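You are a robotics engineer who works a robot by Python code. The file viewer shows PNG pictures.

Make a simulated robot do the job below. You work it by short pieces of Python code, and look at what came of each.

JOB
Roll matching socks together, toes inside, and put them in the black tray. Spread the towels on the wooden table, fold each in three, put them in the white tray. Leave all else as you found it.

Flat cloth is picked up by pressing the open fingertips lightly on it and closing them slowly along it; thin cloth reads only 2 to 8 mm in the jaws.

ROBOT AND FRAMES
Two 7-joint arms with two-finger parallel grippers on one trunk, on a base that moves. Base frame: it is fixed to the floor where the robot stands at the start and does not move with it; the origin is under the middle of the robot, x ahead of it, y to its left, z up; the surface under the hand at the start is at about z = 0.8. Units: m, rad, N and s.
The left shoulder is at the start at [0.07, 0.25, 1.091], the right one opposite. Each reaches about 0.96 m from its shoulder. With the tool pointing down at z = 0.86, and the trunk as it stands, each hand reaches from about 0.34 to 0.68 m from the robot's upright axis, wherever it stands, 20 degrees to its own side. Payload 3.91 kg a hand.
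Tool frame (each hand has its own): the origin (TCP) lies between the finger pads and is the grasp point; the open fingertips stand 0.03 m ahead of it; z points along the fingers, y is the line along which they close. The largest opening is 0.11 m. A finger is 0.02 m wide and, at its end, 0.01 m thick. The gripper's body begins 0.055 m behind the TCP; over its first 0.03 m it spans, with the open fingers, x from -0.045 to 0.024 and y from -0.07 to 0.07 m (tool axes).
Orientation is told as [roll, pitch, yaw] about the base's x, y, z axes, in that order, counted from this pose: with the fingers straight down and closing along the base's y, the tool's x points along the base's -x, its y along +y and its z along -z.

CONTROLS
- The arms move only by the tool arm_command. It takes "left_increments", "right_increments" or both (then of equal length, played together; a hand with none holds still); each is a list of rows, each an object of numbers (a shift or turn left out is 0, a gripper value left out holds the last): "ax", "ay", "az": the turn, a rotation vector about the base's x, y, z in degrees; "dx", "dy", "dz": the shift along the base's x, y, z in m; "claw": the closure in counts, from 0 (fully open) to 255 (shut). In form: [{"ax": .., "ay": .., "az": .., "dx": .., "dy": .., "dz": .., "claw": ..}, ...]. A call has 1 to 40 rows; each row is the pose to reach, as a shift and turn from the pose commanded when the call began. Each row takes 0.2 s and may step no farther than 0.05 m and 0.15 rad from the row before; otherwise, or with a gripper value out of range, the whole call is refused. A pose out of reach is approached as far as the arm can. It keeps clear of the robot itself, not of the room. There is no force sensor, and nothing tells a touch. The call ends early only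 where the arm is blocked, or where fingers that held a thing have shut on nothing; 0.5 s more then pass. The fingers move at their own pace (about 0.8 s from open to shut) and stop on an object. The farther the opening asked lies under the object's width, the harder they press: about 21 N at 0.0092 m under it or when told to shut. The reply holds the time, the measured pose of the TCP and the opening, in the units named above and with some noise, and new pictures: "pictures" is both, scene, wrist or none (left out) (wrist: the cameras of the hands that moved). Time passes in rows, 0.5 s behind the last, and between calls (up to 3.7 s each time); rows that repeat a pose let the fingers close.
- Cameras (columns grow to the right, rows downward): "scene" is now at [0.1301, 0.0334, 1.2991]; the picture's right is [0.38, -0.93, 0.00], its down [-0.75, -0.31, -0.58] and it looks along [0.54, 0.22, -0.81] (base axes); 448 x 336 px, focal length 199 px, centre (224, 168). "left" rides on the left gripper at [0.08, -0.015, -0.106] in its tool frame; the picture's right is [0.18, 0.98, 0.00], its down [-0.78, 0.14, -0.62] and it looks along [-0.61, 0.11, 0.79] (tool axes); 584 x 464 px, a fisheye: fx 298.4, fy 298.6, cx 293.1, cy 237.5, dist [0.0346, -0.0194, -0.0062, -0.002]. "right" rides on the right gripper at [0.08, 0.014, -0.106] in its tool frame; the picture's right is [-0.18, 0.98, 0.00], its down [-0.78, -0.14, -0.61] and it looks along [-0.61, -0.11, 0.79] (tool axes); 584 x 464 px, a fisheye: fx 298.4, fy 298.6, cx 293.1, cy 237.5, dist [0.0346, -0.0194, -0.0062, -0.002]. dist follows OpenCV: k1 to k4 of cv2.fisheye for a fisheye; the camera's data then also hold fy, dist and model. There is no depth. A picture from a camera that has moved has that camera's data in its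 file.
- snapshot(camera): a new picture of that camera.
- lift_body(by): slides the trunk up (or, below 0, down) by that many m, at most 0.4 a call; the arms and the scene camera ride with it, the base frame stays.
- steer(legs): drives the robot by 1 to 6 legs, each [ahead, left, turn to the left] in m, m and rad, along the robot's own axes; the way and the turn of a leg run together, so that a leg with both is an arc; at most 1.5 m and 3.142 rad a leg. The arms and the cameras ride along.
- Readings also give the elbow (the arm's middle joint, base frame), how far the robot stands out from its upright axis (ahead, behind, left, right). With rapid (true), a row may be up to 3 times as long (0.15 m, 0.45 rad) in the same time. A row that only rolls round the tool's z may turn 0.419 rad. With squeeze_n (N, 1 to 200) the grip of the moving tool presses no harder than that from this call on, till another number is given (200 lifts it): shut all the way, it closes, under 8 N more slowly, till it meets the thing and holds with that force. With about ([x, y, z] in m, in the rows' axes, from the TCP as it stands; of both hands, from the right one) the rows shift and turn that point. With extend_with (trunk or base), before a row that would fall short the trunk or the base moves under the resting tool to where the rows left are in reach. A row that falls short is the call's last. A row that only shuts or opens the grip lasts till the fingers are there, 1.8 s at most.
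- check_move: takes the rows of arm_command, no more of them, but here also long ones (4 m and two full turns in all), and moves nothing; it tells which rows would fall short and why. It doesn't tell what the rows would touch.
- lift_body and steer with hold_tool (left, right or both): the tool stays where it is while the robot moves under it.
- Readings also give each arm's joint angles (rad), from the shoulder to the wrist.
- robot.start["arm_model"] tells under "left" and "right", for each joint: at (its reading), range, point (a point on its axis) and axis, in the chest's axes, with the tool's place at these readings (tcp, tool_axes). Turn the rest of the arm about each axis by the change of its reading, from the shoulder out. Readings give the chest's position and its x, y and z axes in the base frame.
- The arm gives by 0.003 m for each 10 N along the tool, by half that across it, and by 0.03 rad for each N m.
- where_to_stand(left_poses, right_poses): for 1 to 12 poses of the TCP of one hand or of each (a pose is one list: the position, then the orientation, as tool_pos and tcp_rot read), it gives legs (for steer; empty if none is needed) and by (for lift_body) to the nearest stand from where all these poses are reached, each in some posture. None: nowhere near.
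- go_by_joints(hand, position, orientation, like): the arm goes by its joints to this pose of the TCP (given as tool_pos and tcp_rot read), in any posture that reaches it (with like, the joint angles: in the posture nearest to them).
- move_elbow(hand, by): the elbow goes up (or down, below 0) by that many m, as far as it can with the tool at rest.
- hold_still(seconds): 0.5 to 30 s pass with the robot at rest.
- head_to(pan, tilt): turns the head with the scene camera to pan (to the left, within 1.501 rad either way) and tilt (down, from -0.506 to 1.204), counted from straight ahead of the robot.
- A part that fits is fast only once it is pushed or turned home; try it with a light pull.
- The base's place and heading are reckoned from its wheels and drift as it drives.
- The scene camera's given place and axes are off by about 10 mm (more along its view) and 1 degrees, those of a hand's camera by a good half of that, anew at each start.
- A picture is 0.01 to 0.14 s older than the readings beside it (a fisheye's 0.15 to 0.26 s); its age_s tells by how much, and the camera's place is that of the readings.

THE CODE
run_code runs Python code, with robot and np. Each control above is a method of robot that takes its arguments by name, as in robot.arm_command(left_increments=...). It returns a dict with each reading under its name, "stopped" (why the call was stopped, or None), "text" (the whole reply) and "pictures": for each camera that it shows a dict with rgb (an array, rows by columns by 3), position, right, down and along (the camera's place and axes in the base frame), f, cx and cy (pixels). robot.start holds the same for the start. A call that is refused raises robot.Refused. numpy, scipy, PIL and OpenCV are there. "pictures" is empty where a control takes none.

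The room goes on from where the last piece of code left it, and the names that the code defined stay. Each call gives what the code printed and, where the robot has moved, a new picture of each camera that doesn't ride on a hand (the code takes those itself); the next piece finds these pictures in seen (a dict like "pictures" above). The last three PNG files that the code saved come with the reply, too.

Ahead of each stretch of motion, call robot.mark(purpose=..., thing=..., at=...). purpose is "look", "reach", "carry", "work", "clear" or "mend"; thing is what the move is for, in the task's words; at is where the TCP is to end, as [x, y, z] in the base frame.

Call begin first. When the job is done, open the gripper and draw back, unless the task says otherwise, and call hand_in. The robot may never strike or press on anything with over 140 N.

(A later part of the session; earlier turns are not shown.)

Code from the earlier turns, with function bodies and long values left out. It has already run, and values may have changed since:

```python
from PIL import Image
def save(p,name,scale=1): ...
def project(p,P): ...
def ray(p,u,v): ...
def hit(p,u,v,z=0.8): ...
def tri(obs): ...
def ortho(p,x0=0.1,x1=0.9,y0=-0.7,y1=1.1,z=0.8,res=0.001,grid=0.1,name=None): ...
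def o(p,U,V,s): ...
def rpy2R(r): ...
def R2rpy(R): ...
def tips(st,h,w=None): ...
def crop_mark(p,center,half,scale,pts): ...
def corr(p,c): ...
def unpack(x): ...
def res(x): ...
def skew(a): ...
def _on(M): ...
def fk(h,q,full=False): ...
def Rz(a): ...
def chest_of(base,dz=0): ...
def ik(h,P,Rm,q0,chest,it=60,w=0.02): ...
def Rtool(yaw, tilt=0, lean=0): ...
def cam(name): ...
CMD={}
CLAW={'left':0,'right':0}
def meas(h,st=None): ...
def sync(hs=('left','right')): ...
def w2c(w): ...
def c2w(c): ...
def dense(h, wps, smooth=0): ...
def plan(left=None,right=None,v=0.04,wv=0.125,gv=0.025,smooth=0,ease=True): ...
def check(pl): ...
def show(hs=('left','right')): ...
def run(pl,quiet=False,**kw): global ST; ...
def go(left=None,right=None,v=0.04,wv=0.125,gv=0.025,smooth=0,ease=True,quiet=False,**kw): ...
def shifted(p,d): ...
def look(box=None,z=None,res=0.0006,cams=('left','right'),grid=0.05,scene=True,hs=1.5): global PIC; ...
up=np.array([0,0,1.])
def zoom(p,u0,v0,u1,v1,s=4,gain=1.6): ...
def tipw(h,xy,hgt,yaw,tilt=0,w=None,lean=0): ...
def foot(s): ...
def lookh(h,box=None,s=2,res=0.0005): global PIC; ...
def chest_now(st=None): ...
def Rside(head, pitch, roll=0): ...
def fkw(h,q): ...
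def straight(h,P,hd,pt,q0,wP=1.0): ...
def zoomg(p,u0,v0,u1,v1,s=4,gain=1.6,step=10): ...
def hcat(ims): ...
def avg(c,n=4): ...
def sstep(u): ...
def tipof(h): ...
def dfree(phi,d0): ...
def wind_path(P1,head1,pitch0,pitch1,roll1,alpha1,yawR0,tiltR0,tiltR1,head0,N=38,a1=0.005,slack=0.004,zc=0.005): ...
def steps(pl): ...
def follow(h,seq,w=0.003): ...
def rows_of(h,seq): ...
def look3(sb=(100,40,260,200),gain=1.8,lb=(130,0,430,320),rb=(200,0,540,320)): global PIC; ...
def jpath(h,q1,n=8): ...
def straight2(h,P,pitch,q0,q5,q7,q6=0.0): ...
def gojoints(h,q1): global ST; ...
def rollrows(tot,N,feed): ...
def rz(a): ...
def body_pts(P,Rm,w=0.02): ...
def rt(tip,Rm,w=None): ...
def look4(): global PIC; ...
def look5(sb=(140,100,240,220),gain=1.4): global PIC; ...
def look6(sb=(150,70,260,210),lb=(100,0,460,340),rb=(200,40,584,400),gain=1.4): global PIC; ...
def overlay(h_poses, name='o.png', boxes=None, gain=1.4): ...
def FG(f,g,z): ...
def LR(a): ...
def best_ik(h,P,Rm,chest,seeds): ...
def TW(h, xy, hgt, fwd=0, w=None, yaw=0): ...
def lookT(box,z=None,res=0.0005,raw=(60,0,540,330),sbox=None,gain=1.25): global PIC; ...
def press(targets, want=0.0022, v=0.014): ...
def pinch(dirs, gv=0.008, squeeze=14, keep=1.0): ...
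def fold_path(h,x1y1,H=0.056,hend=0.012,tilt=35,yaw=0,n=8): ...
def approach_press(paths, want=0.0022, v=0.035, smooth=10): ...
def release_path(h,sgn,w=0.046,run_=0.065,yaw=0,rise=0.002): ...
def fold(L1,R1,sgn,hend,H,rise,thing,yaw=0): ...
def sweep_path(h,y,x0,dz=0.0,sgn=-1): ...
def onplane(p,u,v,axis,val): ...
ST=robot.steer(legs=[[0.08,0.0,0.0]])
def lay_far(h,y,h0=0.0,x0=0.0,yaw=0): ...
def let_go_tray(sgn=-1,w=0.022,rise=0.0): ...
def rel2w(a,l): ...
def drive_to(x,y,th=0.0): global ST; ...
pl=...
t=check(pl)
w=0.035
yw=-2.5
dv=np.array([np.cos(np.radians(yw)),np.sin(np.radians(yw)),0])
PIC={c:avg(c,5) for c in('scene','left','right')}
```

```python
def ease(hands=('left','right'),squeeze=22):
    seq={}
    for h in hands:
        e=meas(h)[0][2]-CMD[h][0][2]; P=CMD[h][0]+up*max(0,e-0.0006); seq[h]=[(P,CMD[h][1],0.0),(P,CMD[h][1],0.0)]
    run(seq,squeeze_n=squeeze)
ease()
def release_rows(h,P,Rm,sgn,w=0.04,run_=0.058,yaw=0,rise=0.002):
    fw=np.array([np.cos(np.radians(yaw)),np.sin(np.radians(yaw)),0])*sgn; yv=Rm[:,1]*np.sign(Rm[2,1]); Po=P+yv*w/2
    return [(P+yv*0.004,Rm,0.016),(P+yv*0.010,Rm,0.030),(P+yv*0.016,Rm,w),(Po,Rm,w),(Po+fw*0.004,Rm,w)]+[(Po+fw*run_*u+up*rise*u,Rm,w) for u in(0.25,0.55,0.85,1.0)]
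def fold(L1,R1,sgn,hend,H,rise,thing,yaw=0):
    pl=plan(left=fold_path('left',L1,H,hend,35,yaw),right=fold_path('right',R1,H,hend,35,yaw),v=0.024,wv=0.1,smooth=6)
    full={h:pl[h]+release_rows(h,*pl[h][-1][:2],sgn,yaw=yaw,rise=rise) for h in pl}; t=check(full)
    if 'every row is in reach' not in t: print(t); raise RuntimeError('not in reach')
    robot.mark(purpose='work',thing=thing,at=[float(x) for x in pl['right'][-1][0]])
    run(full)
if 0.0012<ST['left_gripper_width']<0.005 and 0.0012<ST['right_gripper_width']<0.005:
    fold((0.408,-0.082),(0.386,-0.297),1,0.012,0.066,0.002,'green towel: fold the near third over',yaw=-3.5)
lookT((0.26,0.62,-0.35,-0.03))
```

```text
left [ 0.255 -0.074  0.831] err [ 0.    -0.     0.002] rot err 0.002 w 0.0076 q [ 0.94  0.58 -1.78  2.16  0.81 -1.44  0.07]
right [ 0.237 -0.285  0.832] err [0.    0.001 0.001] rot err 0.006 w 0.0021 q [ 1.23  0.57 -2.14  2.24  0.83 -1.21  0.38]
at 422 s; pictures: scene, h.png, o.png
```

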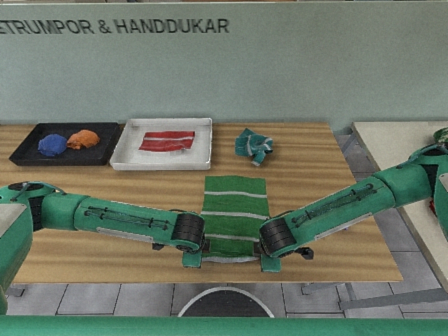

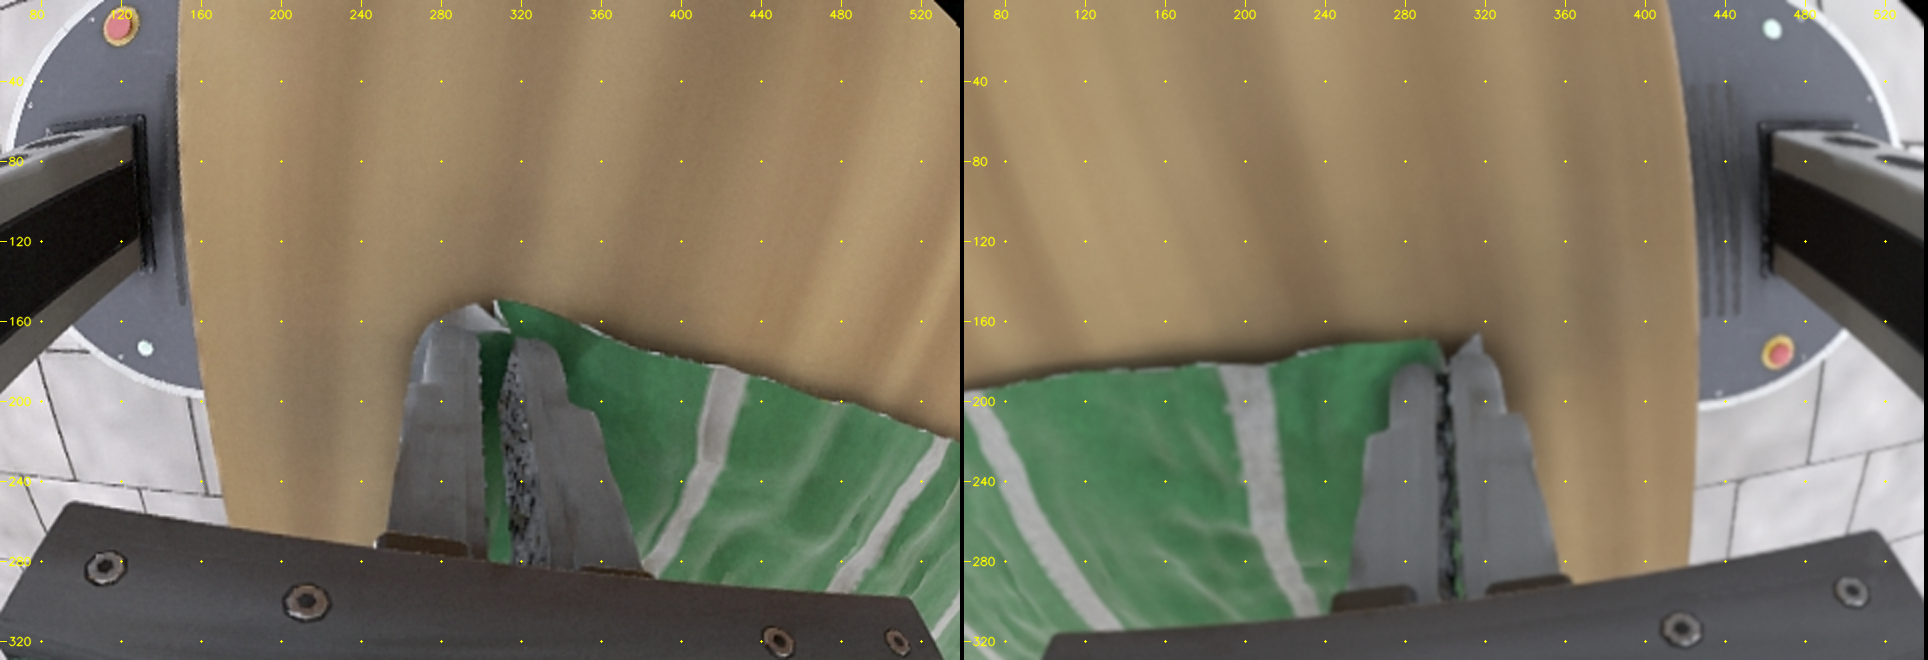

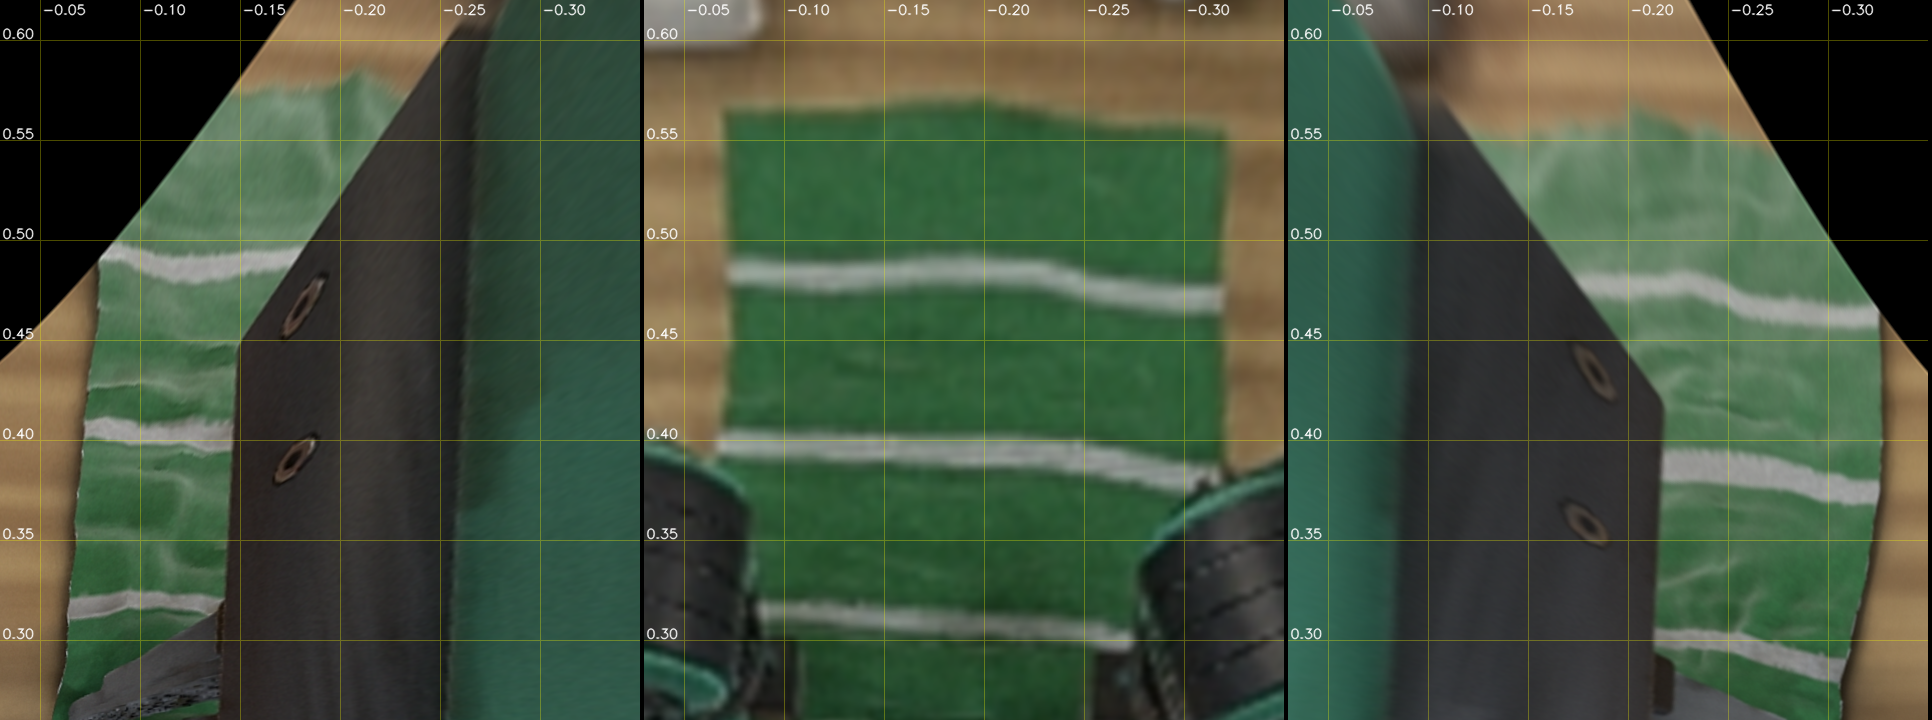

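```python
robot.mark(purpose='work',thing='green towel: fold the near third over',at=[0.403,-0.297,0.836])
run({h:[(CMD[h][0]+up*0.002,CMD[h][1],0.0),(CMD[h][0]+up*0.005,CMD[h][1],0.0)] for h in('left','right')})
if 0.0012<ST['left_gripper_width']<0.008 and 0.0012<ST['right_gripper_width']<0.005:
    fold((0.406,-0.082),(0.384,-0.297),1,0.012,0.064,0.002,'green towel: fold the near third over',yaw=-3.5)
lookT((0.2,0.62,-0.35,-0.03))
```

```text
left [ 0.255 -0.074  0.835] err [ 0.001 -0.001  0.001] rot err 0.006 w 0.0038 q [ 0.94  0.59 -1.78  2.17  0.82 -1.44  0.07]
right [ 0.237 -0.285  0.836] err [0.    0.001 0.   ] rot err 0.006 w 0.0021 q [ 1.24  0.57 -2.14  2.25  0.83 -1.22  0.38]
left [ 0.465 -0.085  0.85 ] err [ 0.     0.001 -0.   ] rot err 0.003 w 0.0405 q [ 1.11  0.3  -1.58  1.21  1.67 -1.69 -0.71]
right [ 0.443 -0.3    0.849] err [0.    0.001 0.   ] rot err 0.003 w 0.0397 q [ 1.3   0.46 -1.91  1.38  1.93 -1.42 -0.66]
at 427 s; pictures: scene, h.png, o.png
```

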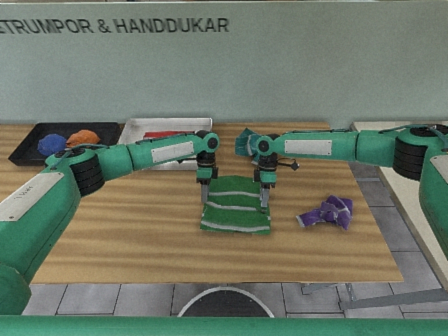

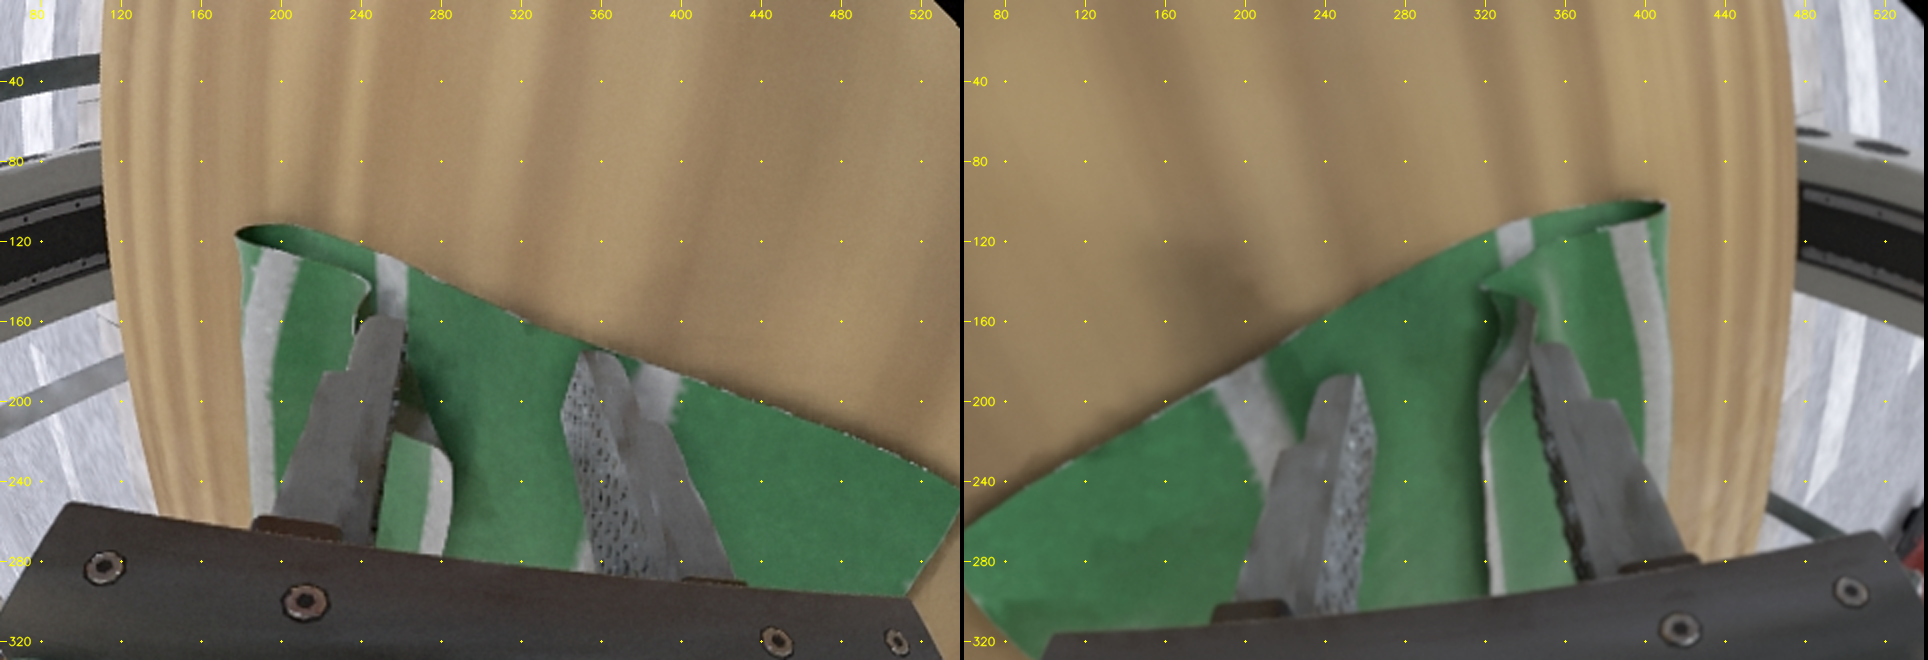

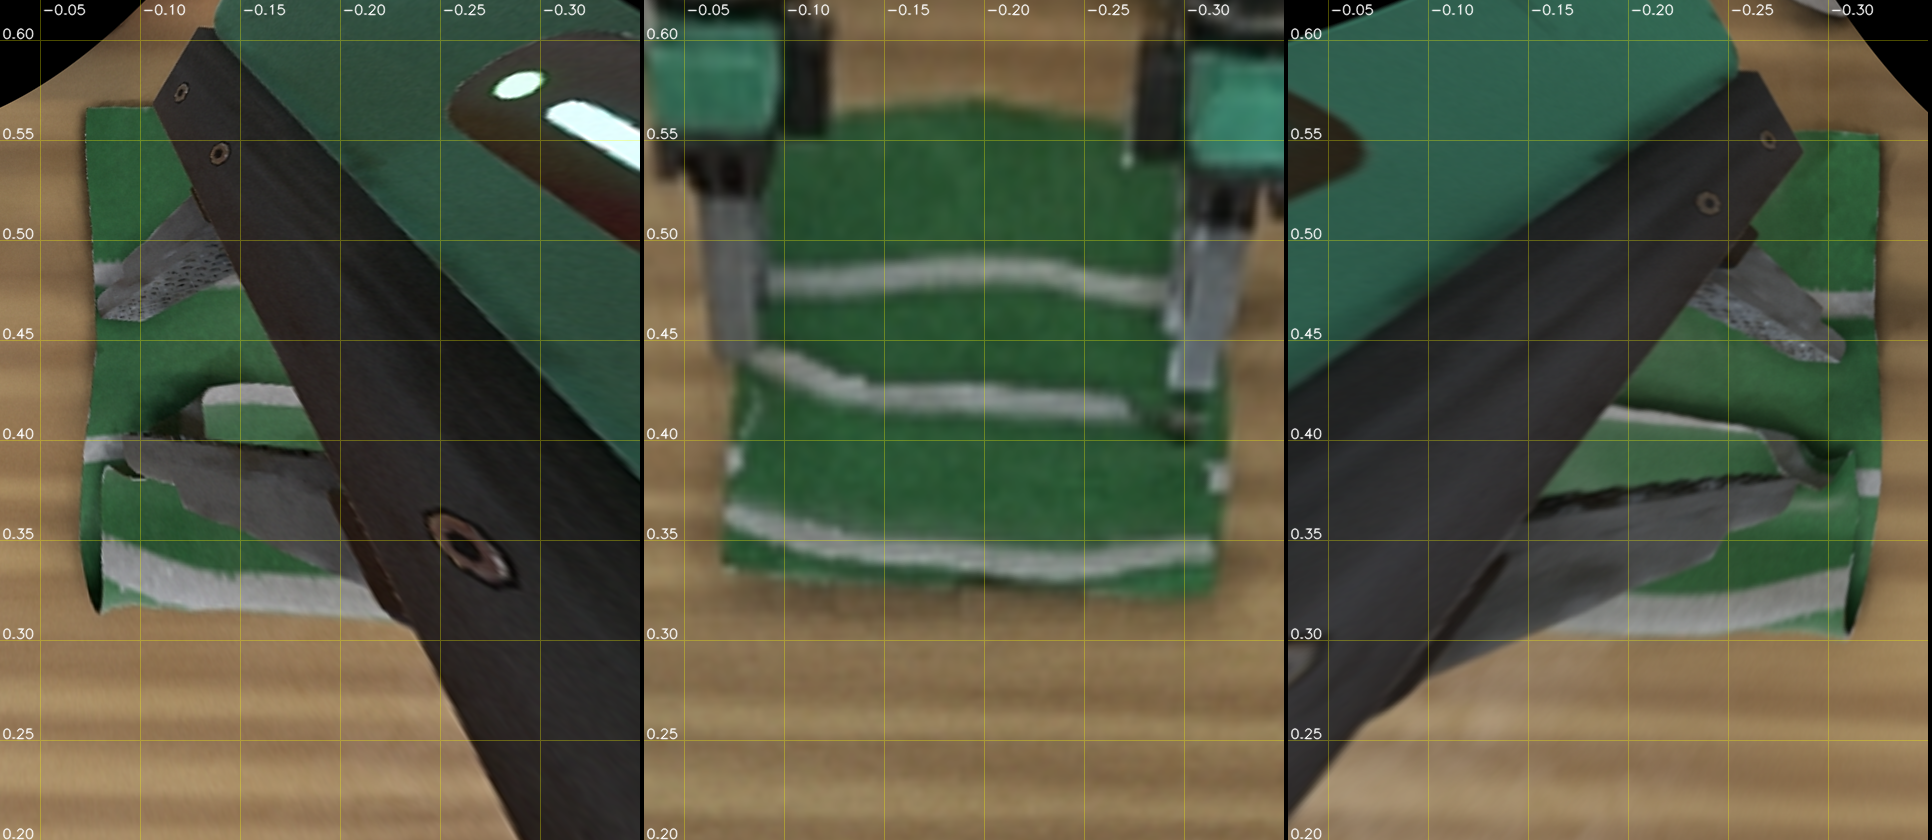

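```python
PIC={c:avg(c,5) for c in('scene','left','right')}
Image.fromarray(hcat([zoomg(PIC['left'],200,110,310,290,6,1.6,10),zoomg(PIC['right'],295,100,400,280,6,1.6,10)])).save('h.png')
Image.fromarray(zoomg(PIC['scene'],192,180,280,240,18,1.5,5)).save('s.png')
for h in('left','right'):
    P,Rm=meas(h); print(h,[(P+Rm@np.array([0,y,0.03])).round(3) for y in(-0.02,0.02)])
```

```text
left [array([ 0.432, -0.083,  0.837]), array([ 0.464, -0.085,  0.814])]
right [array([ 0.442, -0.3  ,  0.813]), array([ 0.41 , -0.298,  0.836])]
at 427 s; pictures: h.png, s.png
```

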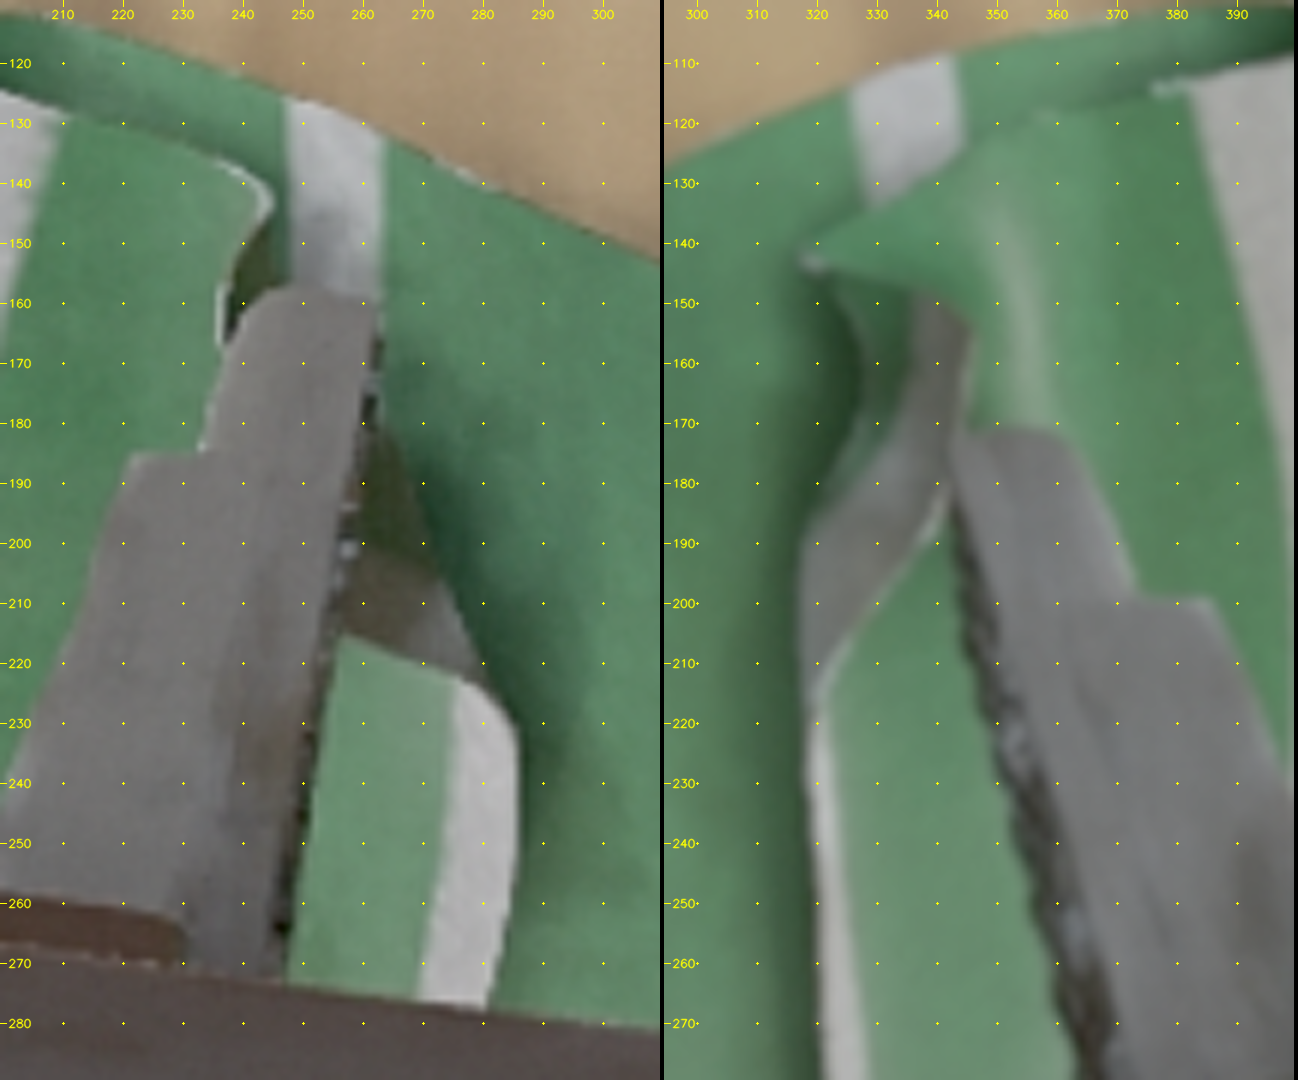

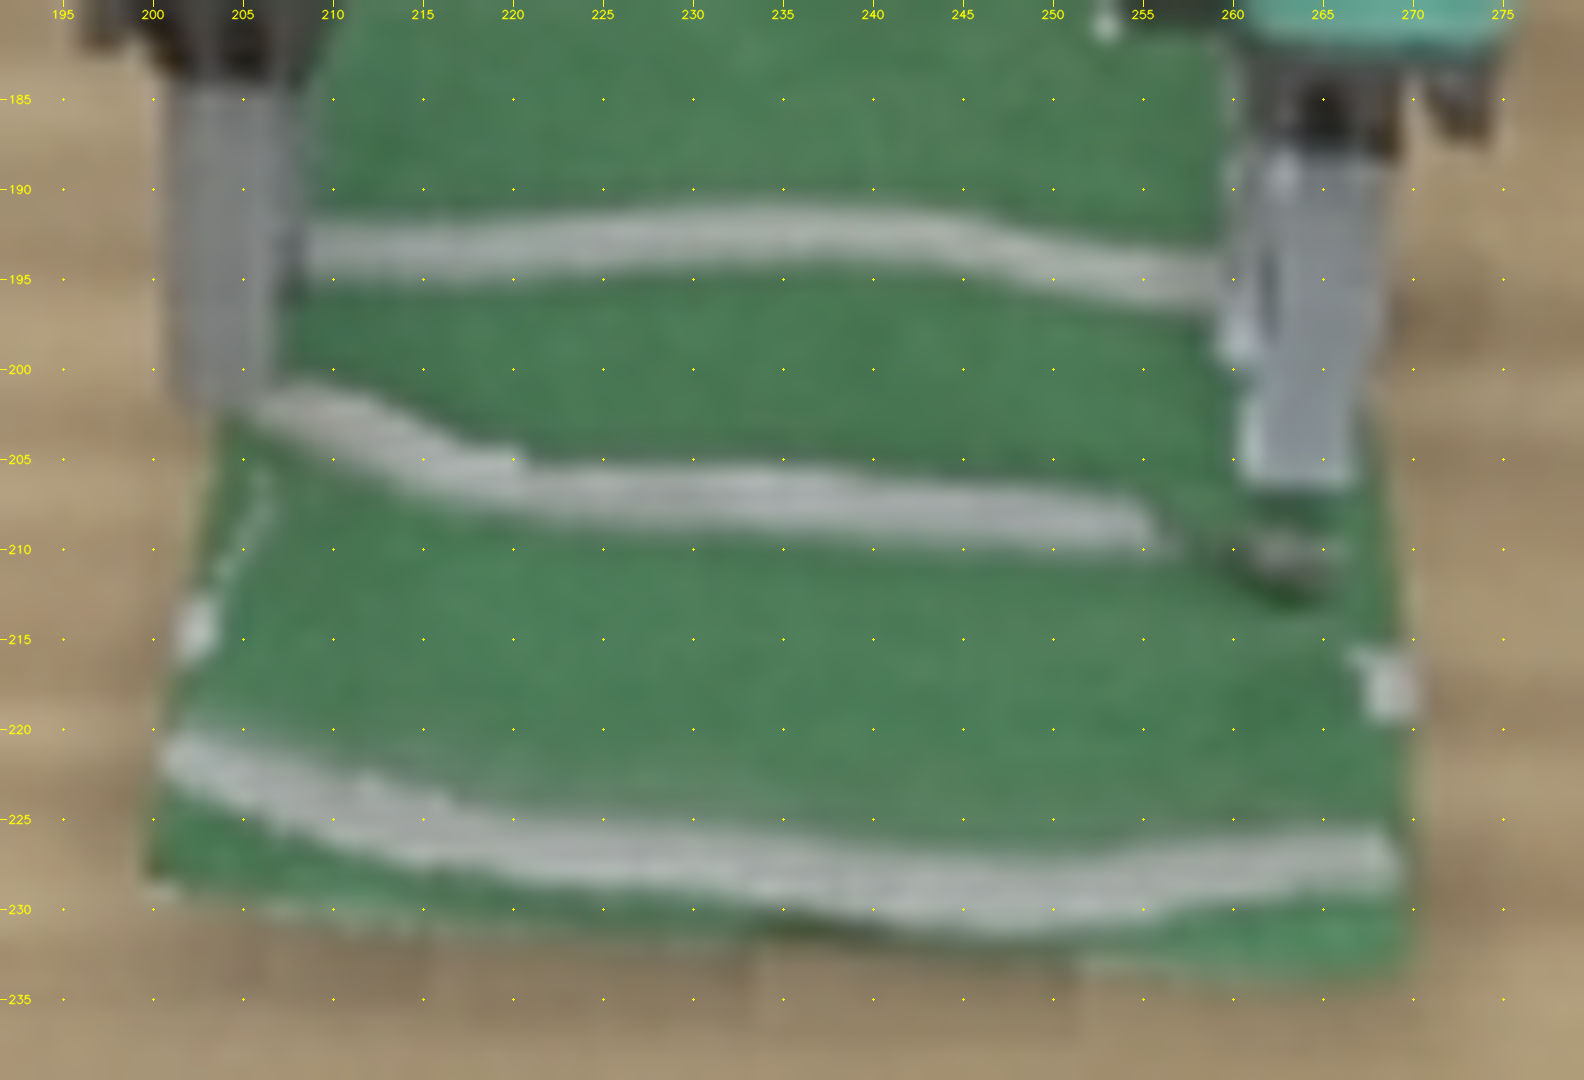

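```python
def iron(h,y,x0,dz=0.0,yaw=-3.5,back=0.045):
    k=np.tan(np.radians(yaw)); f=lambda d,z,t=0,w=0.004:TW(h,(x0+d,y+k*d),z+dz,t,w,yaw)
    return [f(back,0.056,-18,0.02),f(-0.004,0.045,-3),f(-0.006,0.016),f(0.006,0.0045),f(0.04,0.004),f(0.066,0.004),f(0.085,0.025,0,0.02),f(0.11,0.04,0,0.046)]
pl=plan(left=iron('left',-0.088,0.384,0.0005),right=iron('right',-0.295,0.361,0.0),v=0.02,gv=0.02,smooth=4); t=check(pl); print(len(pl['left']),t)
if 'every row is in reach' in t:
    robot.mark(purpose='mend',thing='green towel: smooth the curled corners',at=[float(x) for x in pl['right'][-1][0]])
    run(pl); lookT((0.26,0.62,-0.35,-0.03))
```

```text
15 every row is in reach
left [ 0.495 -0.094  0.871] err [ 0.001  0.001 -0.   ] rot err 0.004 w 0.0466 q [ 1.18  0.44 -1.63  1.6   1.2  -1.36 -0.42]
right [ 0.472 -0.301  0.869] err [0.001 0.001 0.   ] rot err 0.003 w 0.0464 q [ 1.45  0.55 -2.02  1.75  1.35 -1.08 -0.23]
at 431 s; pictures: scene, h.png, o.png
```

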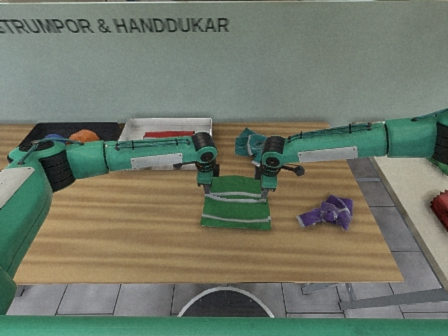

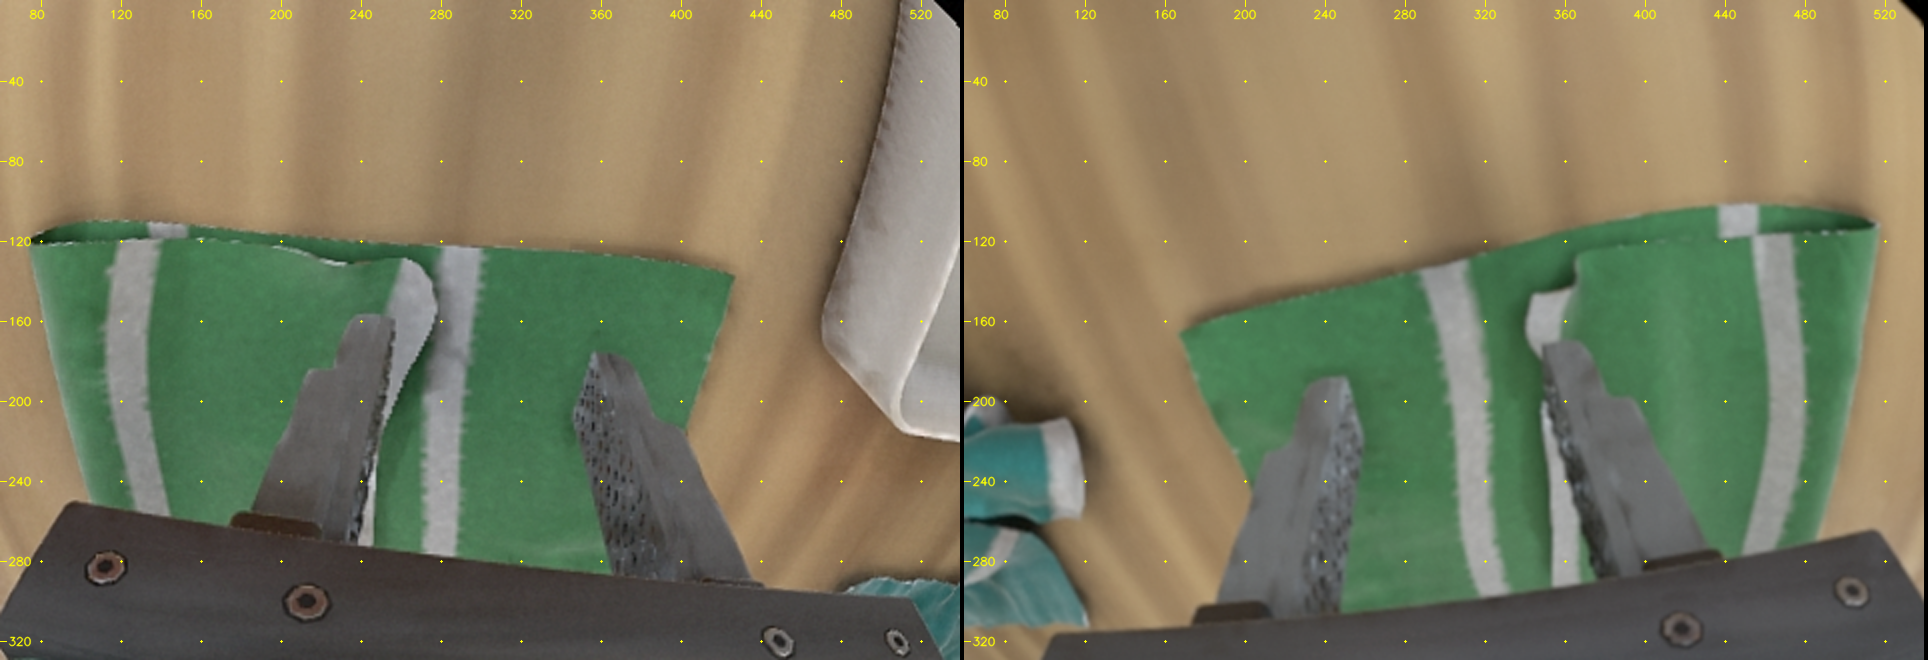

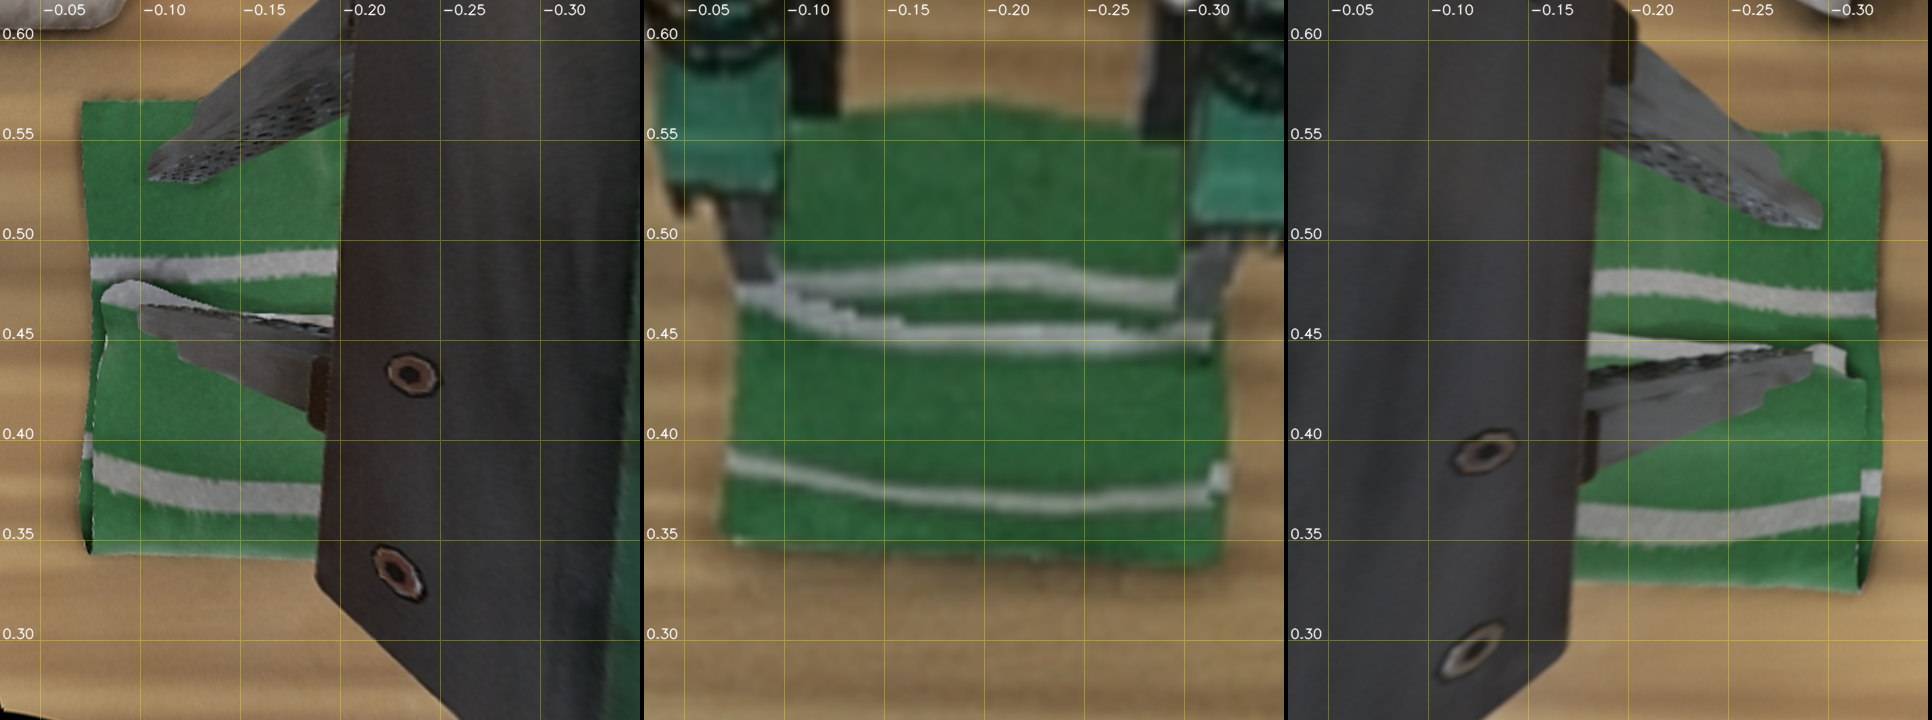

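```python
def nudge(h,y,x0,d,dz=0.0,yaw=-3.5):
    k=np.tan(np.radians(yaw)); f=lambda e,z:TW(h,(x0+e,y+k*e),z+dz,0,0.046,yaw)
    return [f(0.012,0.035),f(0,0.016),f(0,0.0033),f(d,0.0033),f(d,0.018),f(d+0.025,0.042)]
pl=plan(left=nudge('left',-0.10,0.412,-0.030,0.0005),right=nudge('right',-0.29,0.395,-0.018,0.0),v=0.018,smooth=2); t=check(pl); print(len(pl['left']),t)
print(np.array([np.r_[P+0.03*Rm[:,2],Q+0.03*R2[:,2]] for (P,Rm,w),(Q,R2,_) in zip(pl['left'],pl['right'])]).round(3))
# make sure that the rows hit the corners of the stroke
seq={}
for h,W in(('left',nudge('left',-0.10,0.412,-0.030,0.0005)),('right',nudge('right',-0.29,0.395,-0.018,0.0))):
    mid=lambda a,b,u:(a[0]*(1-u)+b[0]*u,b[1],b[2]); c=(CMD[h][0],CMD[h][1],0.046)
    seq[h]=[mid(c,W[0],0.2),mid(c,W[0],0.6),W[0],W[1],mid(W[1],W[2],0.7),W[2],mid(W[2],W[3],0.25),mid(W[2],W[3],0.7),W[3],mid(W[3],W[4],0.3),W[4],W[5]]
t=check(seq); print(t)
if 'every row is in reach' in t:
    robot.mark(purpose='mend',thing='green towel: ease the flap back to a third',at=[float(x) for x in seq['right'][-1][0]])
    run(seq); lookT((0.26,0.62,-0.35,-0.03))
```

```text
12 every row is in reach
[[ 0.486 -0.095  0.84   0.463 -0.3    0.838]
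 [ 0.469 -0.097  0.839  0.448 -0.298  0.837]
 [ 0.453 -0.098  0.838  0.433 -0.295  0.836]
 [ 0.436 -0.1    0.837  0.418 -0.293  0.835]
 [ 0.421 -0.101  0.832  0.404 -0.291  0.829]
 [ 0.412 -0.1    0.818  0.395 -0.29   0.815]
 [ 0.408 -0.1    0.804  0.393 -0.29   0.802]
 [ 0.392 -0.099  0.804  0.383 -0.289  0.802]
 [ 0.382 -0.098  0.812  0.377 -0.289  0.81 ]
 [ 0.389 -0.099  0.826  0.384 -0.289  0.823]
 [ 0.401 -0.099  0.837  0.396 -0.29   0.835]
 [ 0.407 -0.1    0.843  0.402 -0.29   0.841]]
every row is in reach
left [ 0.407 -0.099  0.872] err [ 0.     0.001 -0.001] rot err 0.004 w 0.0466 q [ 1.14  0.49 -1.67  1.86  1.11 -1.39 -0.21]
right [ 0.402 -0.29   0.871] err [ 0.  0. -0.] rot err 0.004 w 0.0464 q [ 1.44  0.57 -2.06  1.94  1.24 -1.1  -0.02]
at 433 s; pictures: scene, h.png, o.png
```

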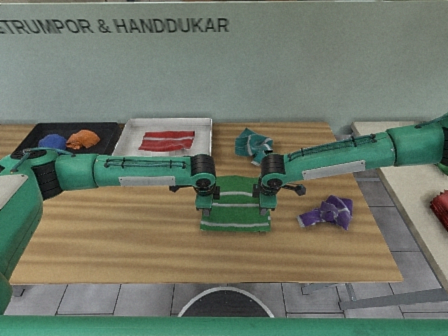

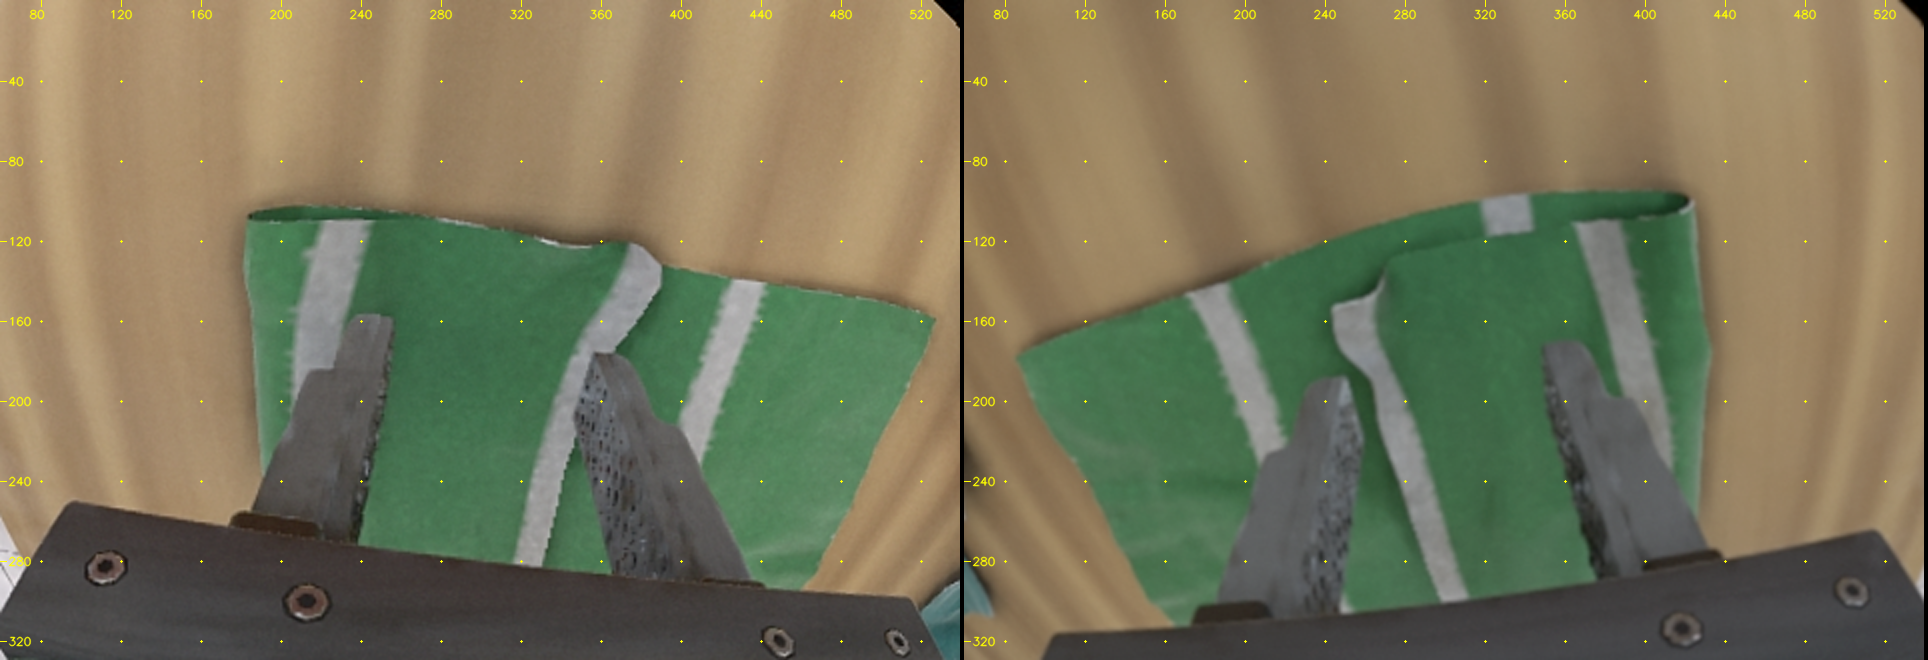

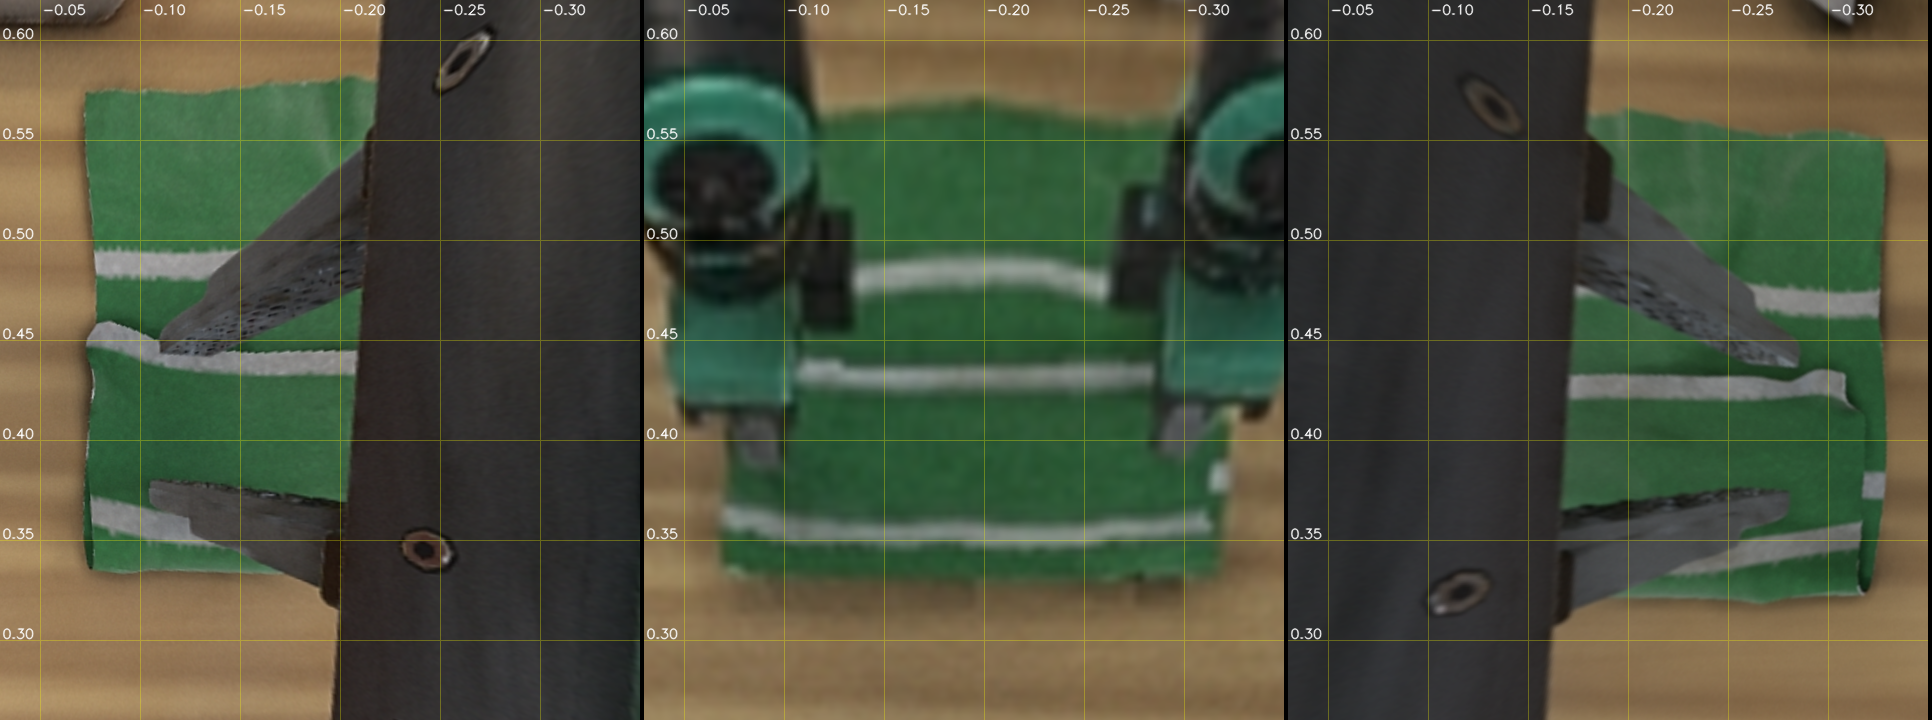

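```python
def pinch(dirs,gv=0.008,squeeze=14,lift=0.003):
    # dirs: {hand: unit vector toward the finger that stays put}; the pressure is eased for the last bit of closing
    seq={}; w0=max(c2w(CLAW[h]) for h in dirs); n=int(np.ceil((w0-0.005)/gv))
    for h,d in dirs.items():
        P,Rm=CMD[h]; w=c2w(CLAW[h]); d=np.array(d,float); e=max(0,meas(h)[0][2]-P[2])
        s=[(P+d*(w-wi)/2,Rm,wi) for wi in np.linspace(w,0.006,n+1)[1:]]; Pe=s[-1][0]
        seq[h]=s+[(Pe,Rm,0.0),(Pe+up*(e+lift*0.3),Rm,0.0),(Pe+up*(e+lift),Rm,0.0)]
    run(seq,squeeze_n=squeeze)
    return all(0.0012<ST[h+'_gripper_width']<0.006 for h in dirs)
w=0.044; yw=-2
robot.mark(purpose='reach',thing='green towel: far corners',at=[0.525,-0.305,0.829])
approach_press({'left':[TW('left',(0.50,-0.096),0.04,0,w,yw),TW('left',(0.570-0.006-w/2,-0.094),-0.0008,0,w,yw)],
                'right':[TW('right',(0.485,-0.30),0.04,0,w,yw),TW('right',(0.553-0.006-w/2,-0.305),-0.0012,0,w,yw)]})
dv=-np.array([np.cos(np.radians(yw)),np.sin(np.radians(yw)),0])
ok=pinch({'left':dv,'right':dv},squeeze=13)
if ok: fold((0.387,-0.091),(0.371,-0.301),-1,0.022,0.062,0.008,'green towel: fold the far third over',yaw=yw)
lookT((0.26,0.62,-0.35,-0.03))
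```

```text
press {'left': 0.0025, 'right': 0.0019} {'left': 0.8322, 'right': 0.8294}
left [ 0.523 -0.093  0.835] err [ 0.  0. -0.] rot err 0.005 w 0.0021 q [ 1.14  0.39 -1.63  1.44  1.19 -1.3  -0.49]
right [ 0.506 -0.304  0.832] err [ 0.     0.    -0.001] rot err 0.005 w 0.0021 q [ 1.39  0.5  -2.03  1.58  1.38 -1.03 -0.36]
left [ 0.329 -0.088  0.867] err [0.    0.001 0.   ] rot err 0.004 w 0.0401 q [ 0.99  0.53 -1.91  2.22  0.18 -1.58  0.26]
right [ 0.312 -0.298  0.865] err [ 0.     0.001 -0.   ] rot err 0.004 w 0.0405 q [ 1.24  0.55 -2.23  2.3   0.21 -1.54  0.59]
at 442 s; pictures: scene, h.png, o.png
```

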